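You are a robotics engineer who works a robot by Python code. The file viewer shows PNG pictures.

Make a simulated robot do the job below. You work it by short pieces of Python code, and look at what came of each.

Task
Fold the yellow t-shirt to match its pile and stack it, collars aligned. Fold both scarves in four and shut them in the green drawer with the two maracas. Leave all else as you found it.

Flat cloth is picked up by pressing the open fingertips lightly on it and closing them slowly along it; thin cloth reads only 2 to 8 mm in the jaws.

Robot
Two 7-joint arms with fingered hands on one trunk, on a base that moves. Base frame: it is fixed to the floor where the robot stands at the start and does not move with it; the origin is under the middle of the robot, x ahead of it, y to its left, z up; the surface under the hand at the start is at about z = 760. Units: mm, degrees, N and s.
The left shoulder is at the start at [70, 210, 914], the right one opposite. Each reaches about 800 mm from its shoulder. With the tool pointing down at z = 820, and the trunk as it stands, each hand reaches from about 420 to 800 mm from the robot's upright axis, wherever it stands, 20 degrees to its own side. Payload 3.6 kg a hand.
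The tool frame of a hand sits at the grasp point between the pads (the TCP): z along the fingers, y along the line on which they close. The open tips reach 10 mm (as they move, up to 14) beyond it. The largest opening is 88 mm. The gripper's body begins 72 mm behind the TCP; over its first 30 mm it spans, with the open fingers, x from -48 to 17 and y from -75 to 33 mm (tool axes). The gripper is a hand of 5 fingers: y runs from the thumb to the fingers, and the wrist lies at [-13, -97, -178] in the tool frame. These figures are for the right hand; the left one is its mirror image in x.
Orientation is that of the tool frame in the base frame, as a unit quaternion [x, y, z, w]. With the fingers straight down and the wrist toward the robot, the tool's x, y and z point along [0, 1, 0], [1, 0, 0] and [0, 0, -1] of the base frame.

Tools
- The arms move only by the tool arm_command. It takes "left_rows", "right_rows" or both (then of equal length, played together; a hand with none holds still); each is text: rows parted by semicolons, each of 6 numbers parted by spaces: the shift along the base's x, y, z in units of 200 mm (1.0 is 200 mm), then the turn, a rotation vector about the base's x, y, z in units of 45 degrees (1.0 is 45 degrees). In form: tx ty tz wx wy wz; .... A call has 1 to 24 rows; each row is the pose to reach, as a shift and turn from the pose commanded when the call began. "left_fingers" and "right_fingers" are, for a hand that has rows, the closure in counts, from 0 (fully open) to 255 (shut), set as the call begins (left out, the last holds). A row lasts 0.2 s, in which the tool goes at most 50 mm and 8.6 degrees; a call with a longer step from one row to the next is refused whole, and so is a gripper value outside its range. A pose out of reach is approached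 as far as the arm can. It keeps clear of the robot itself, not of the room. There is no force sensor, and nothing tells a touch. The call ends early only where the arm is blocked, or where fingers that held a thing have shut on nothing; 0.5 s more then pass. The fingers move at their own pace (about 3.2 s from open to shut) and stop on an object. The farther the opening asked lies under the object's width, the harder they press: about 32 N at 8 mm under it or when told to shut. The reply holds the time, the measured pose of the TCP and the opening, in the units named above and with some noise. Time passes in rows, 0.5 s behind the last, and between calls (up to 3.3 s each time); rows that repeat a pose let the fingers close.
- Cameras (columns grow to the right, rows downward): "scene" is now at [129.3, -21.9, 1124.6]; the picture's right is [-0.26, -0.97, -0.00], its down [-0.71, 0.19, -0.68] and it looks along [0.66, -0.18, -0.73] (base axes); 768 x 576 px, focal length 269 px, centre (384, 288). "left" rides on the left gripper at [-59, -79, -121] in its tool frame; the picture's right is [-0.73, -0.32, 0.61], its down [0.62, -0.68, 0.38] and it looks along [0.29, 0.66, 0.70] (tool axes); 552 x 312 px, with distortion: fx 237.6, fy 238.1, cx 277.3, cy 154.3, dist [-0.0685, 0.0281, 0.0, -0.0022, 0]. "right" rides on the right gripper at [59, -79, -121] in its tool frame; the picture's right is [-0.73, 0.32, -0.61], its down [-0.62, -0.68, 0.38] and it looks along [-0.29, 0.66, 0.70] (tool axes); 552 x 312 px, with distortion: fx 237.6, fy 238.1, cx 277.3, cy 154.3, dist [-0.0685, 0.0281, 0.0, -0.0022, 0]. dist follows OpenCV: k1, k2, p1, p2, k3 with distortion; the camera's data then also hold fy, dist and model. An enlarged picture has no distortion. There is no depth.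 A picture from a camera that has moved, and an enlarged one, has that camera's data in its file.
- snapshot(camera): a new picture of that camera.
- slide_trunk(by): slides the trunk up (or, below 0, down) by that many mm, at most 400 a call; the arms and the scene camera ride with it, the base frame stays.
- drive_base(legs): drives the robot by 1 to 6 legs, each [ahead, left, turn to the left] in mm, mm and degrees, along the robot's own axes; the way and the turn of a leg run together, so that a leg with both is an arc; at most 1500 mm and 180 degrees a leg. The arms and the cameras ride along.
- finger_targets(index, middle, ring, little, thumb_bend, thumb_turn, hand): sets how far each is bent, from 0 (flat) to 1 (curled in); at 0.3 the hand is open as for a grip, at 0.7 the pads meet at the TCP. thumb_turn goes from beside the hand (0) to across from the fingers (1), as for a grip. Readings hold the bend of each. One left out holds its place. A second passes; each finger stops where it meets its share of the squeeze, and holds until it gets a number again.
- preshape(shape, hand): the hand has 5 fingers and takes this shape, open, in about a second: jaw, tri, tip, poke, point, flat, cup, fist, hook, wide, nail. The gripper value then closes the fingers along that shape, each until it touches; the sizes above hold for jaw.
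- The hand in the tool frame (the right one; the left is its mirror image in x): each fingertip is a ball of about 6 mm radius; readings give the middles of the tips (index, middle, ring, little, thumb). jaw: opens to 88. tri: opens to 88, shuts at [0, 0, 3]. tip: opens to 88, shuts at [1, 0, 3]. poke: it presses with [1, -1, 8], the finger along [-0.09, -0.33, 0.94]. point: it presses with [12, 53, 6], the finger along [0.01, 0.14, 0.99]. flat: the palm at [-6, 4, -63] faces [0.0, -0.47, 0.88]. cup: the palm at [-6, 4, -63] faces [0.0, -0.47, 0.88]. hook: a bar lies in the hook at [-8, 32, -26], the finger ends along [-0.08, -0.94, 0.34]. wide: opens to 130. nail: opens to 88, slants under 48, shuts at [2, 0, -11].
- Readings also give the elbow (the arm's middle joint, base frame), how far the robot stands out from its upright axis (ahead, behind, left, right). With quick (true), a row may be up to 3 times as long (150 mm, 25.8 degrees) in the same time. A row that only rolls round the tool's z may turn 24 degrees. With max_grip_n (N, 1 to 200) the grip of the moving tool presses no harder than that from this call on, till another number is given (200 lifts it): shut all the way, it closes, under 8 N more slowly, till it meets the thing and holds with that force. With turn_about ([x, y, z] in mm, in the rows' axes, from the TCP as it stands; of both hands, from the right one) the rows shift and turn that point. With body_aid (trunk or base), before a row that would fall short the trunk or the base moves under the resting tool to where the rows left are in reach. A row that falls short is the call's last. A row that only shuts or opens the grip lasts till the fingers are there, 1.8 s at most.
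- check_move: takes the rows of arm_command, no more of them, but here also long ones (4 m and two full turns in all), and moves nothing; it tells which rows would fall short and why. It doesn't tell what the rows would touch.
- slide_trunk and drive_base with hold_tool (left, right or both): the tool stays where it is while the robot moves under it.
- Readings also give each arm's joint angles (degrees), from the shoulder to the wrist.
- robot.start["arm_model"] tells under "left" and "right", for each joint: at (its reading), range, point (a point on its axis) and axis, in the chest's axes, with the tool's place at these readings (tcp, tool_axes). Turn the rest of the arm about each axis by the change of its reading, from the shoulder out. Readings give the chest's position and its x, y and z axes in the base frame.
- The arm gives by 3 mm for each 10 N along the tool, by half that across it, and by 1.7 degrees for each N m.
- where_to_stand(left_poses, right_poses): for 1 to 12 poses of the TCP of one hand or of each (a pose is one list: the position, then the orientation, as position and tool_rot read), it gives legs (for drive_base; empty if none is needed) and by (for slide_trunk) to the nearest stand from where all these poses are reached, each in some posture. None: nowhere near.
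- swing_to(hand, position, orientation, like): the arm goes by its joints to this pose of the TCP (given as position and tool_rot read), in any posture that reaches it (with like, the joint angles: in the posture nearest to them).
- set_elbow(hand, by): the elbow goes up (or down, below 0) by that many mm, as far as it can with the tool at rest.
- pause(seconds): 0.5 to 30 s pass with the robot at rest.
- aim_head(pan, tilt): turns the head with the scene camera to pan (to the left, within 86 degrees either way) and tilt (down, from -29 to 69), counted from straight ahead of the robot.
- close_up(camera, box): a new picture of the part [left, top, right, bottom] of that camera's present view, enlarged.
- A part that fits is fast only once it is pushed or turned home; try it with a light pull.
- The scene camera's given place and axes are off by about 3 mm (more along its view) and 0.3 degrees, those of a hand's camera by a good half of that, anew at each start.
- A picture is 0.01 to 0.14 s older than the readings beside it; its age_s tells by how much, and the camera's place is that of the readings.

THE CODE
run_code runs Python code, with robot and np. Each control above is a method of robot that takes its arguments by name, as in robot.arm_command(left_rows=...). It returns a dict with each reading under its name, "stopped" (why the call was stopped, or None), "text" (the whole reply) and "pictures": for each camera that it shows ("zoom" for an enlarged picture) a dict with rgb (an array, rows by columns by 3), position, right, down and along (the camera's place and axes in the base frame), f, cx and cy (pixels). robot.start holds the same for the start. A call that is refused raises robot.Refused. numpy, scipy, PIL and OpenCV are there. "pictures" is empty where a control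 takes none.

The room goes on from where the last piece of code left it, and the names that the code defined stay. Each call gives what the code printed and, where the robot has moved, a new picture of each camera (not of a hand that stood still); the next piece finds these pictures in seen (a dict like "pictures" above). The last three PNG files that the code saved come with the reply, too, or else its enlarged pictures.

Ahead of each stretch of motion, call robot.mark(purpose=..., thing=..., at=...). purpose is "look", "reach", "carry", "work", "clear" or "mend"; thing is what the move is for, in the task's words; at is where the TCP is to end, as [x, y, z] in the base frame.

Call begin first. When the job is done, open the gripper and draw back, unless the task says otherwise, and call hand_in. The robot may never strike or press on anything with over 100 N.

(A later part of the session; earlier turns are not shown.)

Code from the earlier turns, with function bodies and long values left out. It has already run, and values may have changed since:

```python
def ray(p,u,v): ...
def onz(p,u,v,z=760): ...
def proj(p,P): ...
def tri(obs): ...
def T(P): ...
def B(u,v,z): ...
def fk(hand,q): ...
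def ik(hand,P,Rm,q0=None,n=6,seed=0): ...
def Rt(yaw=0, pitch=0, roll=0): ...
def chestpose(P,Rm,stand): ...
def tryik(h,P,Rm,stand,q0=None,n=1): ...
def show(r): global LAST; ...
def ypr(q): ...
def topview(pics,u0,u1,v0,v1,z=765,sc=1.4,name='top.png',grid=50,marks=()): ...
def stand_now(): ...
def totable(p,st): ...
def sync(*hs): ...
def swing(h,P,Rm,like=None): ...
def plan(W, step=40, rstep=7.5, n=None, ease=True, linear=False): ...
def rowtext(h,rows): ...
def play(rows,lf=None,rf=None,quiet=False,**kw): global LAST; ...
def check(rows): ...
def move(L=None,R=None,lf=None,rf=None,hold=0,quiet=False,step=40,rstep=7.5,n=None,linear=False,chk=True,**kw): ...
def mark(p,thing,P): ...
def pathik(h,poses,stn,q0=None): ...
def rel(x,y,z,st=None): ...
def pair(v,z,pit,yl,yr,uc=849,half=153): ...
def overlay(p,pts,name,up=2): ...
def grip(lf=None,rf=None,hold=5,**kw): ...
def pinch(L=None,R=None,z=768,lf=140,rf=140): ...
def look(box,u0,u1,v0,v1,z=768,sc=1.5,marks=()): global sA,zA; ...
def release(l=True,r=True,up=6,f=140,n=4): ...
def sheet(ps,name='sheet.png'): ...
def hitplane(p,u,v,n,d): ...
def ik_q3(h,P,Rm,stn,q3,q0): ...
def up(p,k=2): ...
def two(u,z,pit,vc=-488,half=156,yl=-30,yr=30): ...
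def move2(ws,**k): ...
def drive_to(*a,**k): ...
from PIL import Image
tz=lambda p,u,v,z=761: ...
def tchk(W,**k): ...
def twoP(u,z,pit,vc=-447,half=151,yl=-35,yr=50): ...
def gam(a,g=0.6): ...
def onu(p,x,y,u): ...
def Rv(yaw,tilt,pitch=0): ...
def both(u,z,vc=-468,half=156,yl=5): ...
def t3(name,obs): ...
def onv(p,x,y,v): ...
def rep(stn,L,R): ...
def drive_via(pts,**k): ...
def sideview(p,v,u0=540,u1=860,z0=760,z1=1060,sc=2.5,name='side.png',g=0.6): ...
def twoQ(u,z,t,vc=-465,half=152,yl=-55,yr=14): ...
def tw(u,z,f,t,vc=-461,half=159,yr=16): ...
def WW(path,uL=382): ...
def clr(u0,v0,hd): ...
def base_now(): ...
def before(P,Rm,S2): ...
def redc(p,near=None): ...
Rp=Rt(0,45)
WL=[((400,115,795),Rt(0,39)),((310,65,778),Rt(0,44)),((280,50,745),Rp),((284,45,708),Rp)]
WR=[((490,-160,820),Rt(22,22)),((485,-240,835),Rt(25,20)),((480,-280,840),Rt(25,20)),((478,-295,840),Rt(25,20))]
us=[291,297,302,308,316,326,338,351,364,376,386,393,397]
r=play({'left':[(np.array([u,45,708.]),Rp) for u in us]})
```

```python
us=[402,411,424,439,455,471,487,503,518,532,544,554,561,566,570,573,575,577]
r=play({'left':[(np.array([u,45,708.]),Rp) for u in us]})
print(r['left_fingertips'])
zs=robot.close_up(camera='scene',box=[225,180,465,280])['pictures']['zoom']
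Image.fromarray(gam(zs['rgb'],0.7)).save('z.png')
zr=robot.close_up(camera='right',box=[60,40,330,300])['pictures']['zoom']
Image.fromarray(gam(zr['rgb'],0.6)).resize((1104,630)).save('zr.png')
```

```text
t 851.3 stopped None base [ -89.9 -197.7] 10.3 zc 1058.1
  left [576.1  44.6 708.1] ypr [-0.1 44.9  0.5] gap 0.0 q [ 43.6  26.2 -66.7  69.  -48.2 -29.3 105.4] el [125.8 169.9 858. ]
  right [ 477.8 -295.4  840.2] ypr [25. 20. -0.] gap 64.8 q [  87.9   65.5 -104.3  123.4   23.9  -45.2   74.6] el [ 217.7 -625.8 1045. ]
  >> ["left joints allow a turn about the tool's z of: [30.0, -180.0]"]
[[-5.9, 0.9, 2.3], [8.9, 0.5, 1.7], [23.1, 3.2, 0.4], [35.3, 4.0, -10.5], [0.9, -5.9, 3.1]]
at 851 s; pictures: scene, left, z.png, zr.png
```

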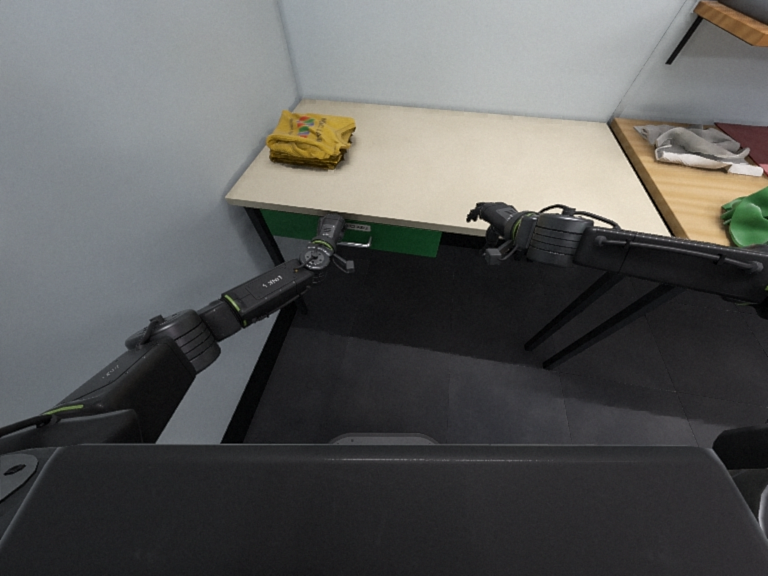

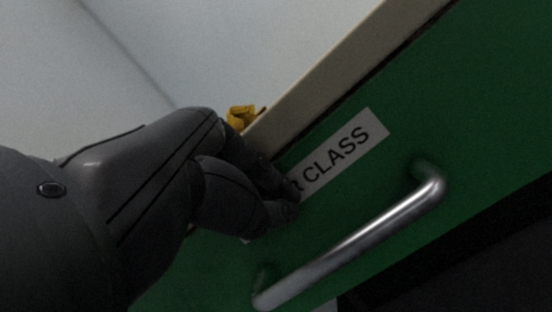

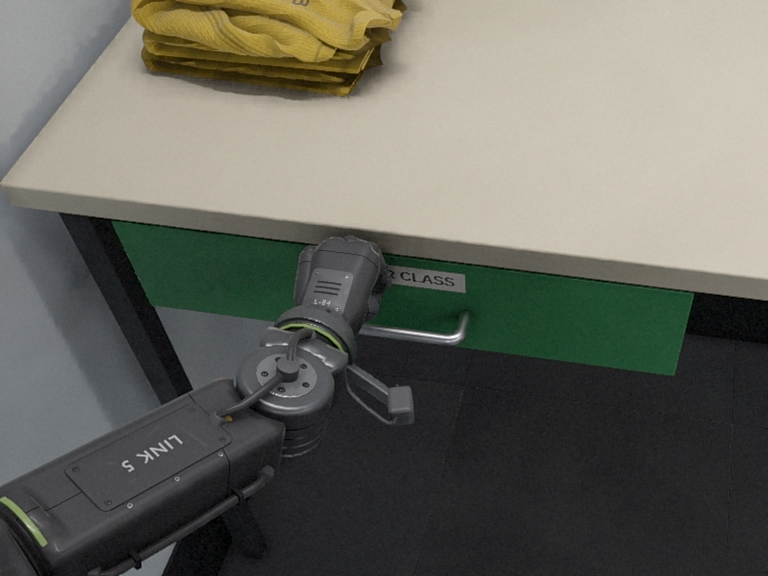

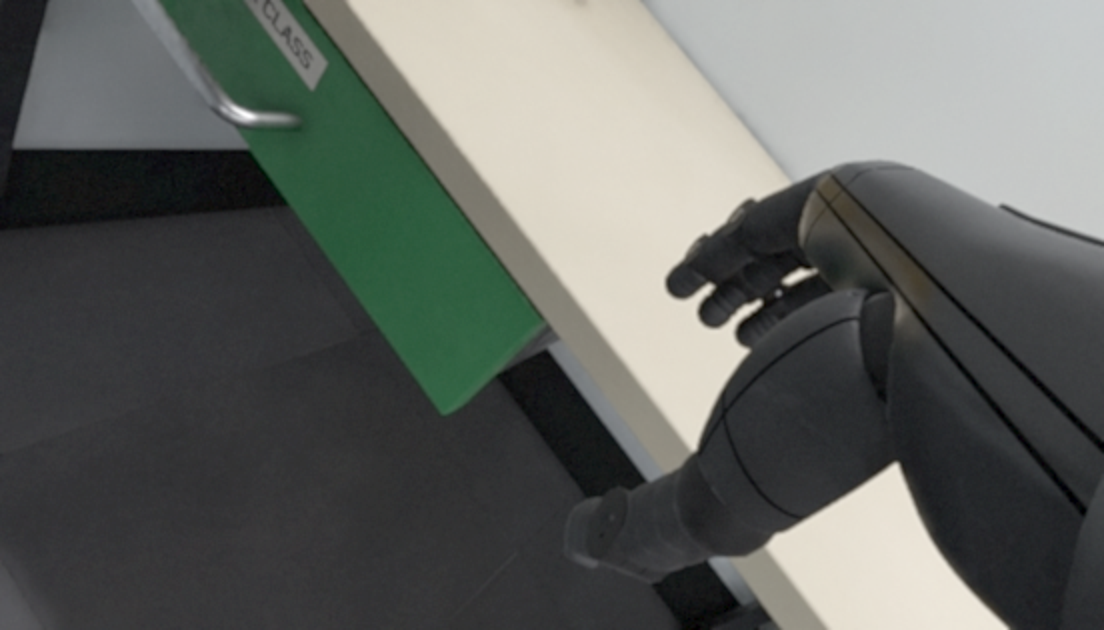

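```python
r=play({'left':[(np.array([u,45,708.]),Rp) for u in (578.5,580)]})
print(r['left_fingertips'])
zs2=robot.close_up(camera='scene',box=[225,180,465,280])['pictures']['zoom']
zr2=robot.close_up(camera='right',box=[60,40,330,300])['pictures']['zoom']
import cv2
def shift(a,b,box):
    x0,y0,x1,y1=box
    A=cv2.cvtColor(a['rgb'][y0:y1,x0:x1],cv2.COLOR_RGB2GRAY).astype(np.float32);Bm=cv2.cvtColor(b['rgb'][y0:y1,x0:x1],cv2.COLOR_RGB2GRAY).astype(np.float32)
    w=np.eye(2,3,dtype=np.float32);_,w=cv2.findTransformECC(A,Bm,w,cv2.MOTION_TRANSLATION);return w[:,2].round(2)
print('handle',shift(zs,zs2,(410,300,490,355)),'table corner',shift(zs,zs2,(0,160,60,215)))
print('handle (right cam)',shift(zr,zr2,(90,30,160,75)),'table',shift(zr,zr2,(265,150,320,200)))
```

```text
t 852.1 stopped None base [ -90.  -197.7] 10.3 zc 1058.1
  left [577.4  44.6 708.9] ypr [ 0.5 45.3 -0.2] gap 0.0 q [ 43.5  25.7 -66.2  68.2 -49.4 -28.9 106.6] el [126.4 168.  857. ]
  right [ 477.3 -295.3  840.6] ypr [25. 20. -0.] gap 64.8 q [  87.9   65.4 -104.3  123.3   23.9  -45.2   74.5] el [ 217.7 -625.8 1045. ]
  >> ["left joints allow a turn about the tool's z of: [30.0, -170.0]"]
[[-5.9, 0.9, 2.3], [8.3, -2.2, 1.6], [23.1, 3.2, 0.4], [35.3, 4.0, -10.5], [0.8, -7.6, 2.8]]
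handle [ 0.3 -0.1] table corner [0.8 0.1]
handle (right cam) [0.3 0.3] table [-0.   0.1]
at 853 s; pictures: scene, 1134_zoom.png, 1135_zoom.png
```

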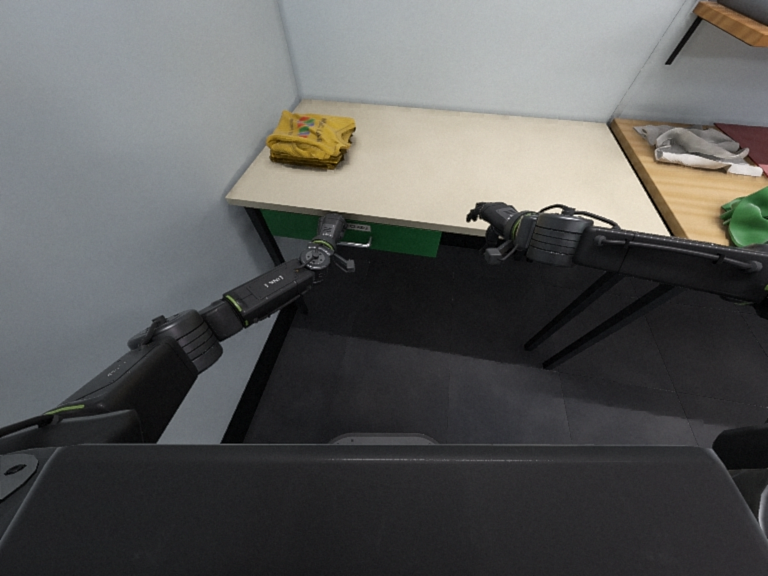

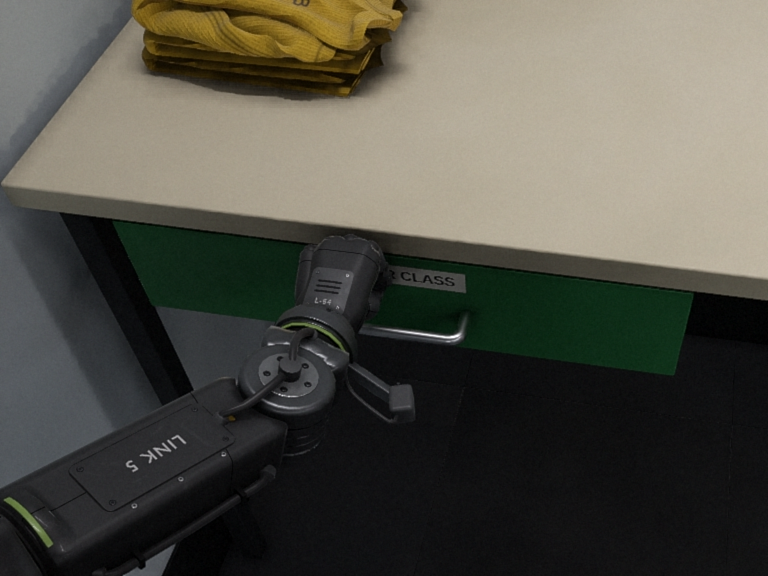

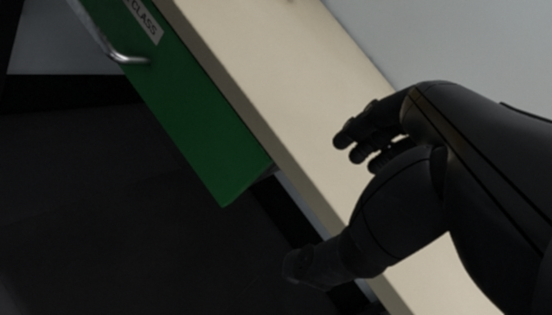

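```python
mark('clear','green drawer',[430,40,780])
r=move(L=[((510,45,716),Rp)],step=25,quiet=True)
r=move(L=[((430,30,770),Rt(-5,35))],lf=40,n=6)
look(None,740,1100,40,420,z=800,sc=2.2)
zs3=robot.close_up(camera='scene',box=[225,180,465,280])['pictures']['zoom']
print('handle',shift(zs2,zs3,(410,300,490,355)))
Image.fromarray(robot.start['pictures']['scene']['rgb']).save('start.png')
```

```text
t 857.6 stopped None base [ -89.9 -197.7] 10.3 zc 1057.6
  left [429.8  29.2 770.3] ypr [-5.1 35.2  0. ] gap 75.7 q [ 43.8  51.7 -73.8 116.5 -16.1 -47.5  82.4] el [ 53.  270.3 910. ]
  right [ 477.9 -295.1  840.2] ypr [25. 20. -0.] gap 64.8 q [  88.    65.4 -104.3  123.4   24.   -45.2   74.5] el [ 217.7 -625.8 1045. ]
  >> ["left joints allow a turn about the tool's z of: [300.0, -70.0]"]
handle [-0.1 -0.3]
at 858 s; pictures: scene, left, top.png, z.png, start.png
```

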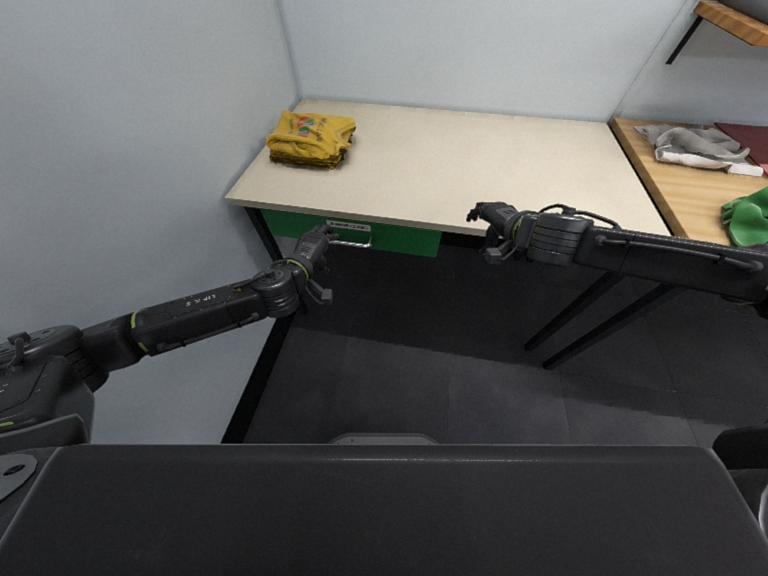

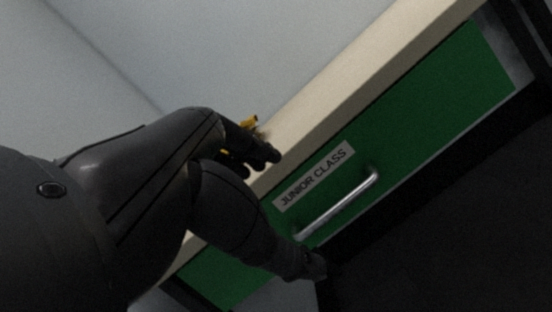

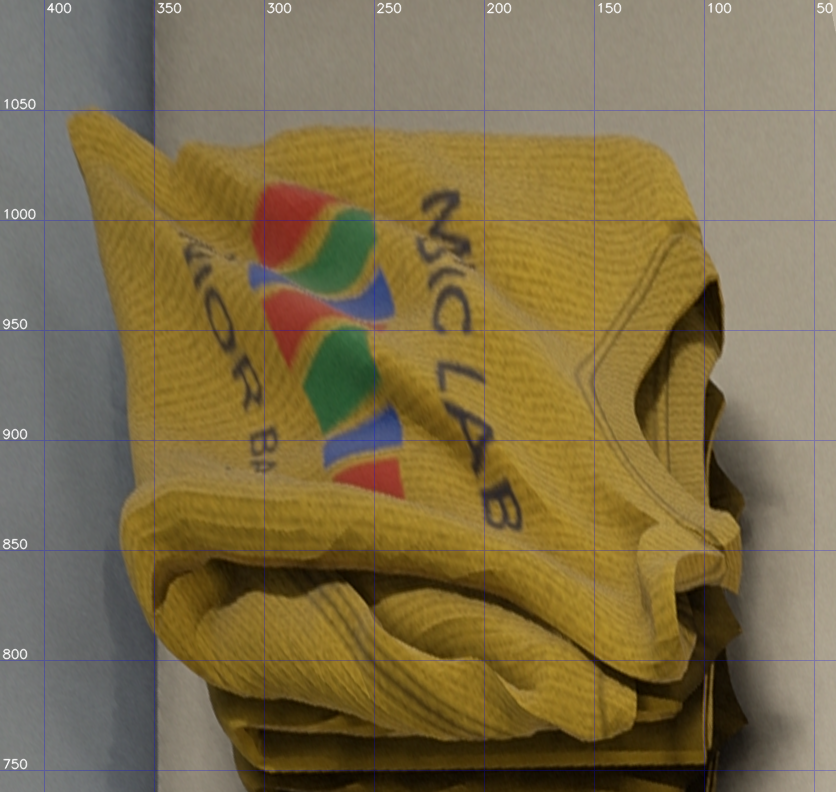

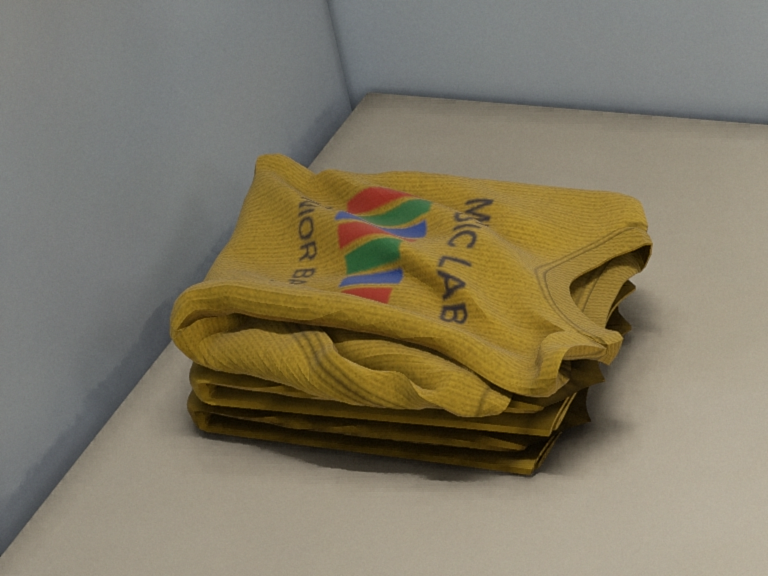

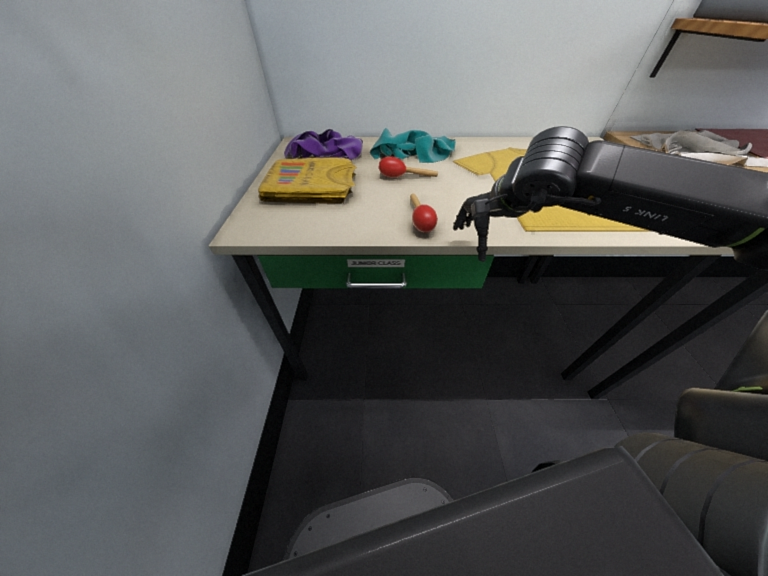

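Request:
hand_in()

```text
Handed in.
```

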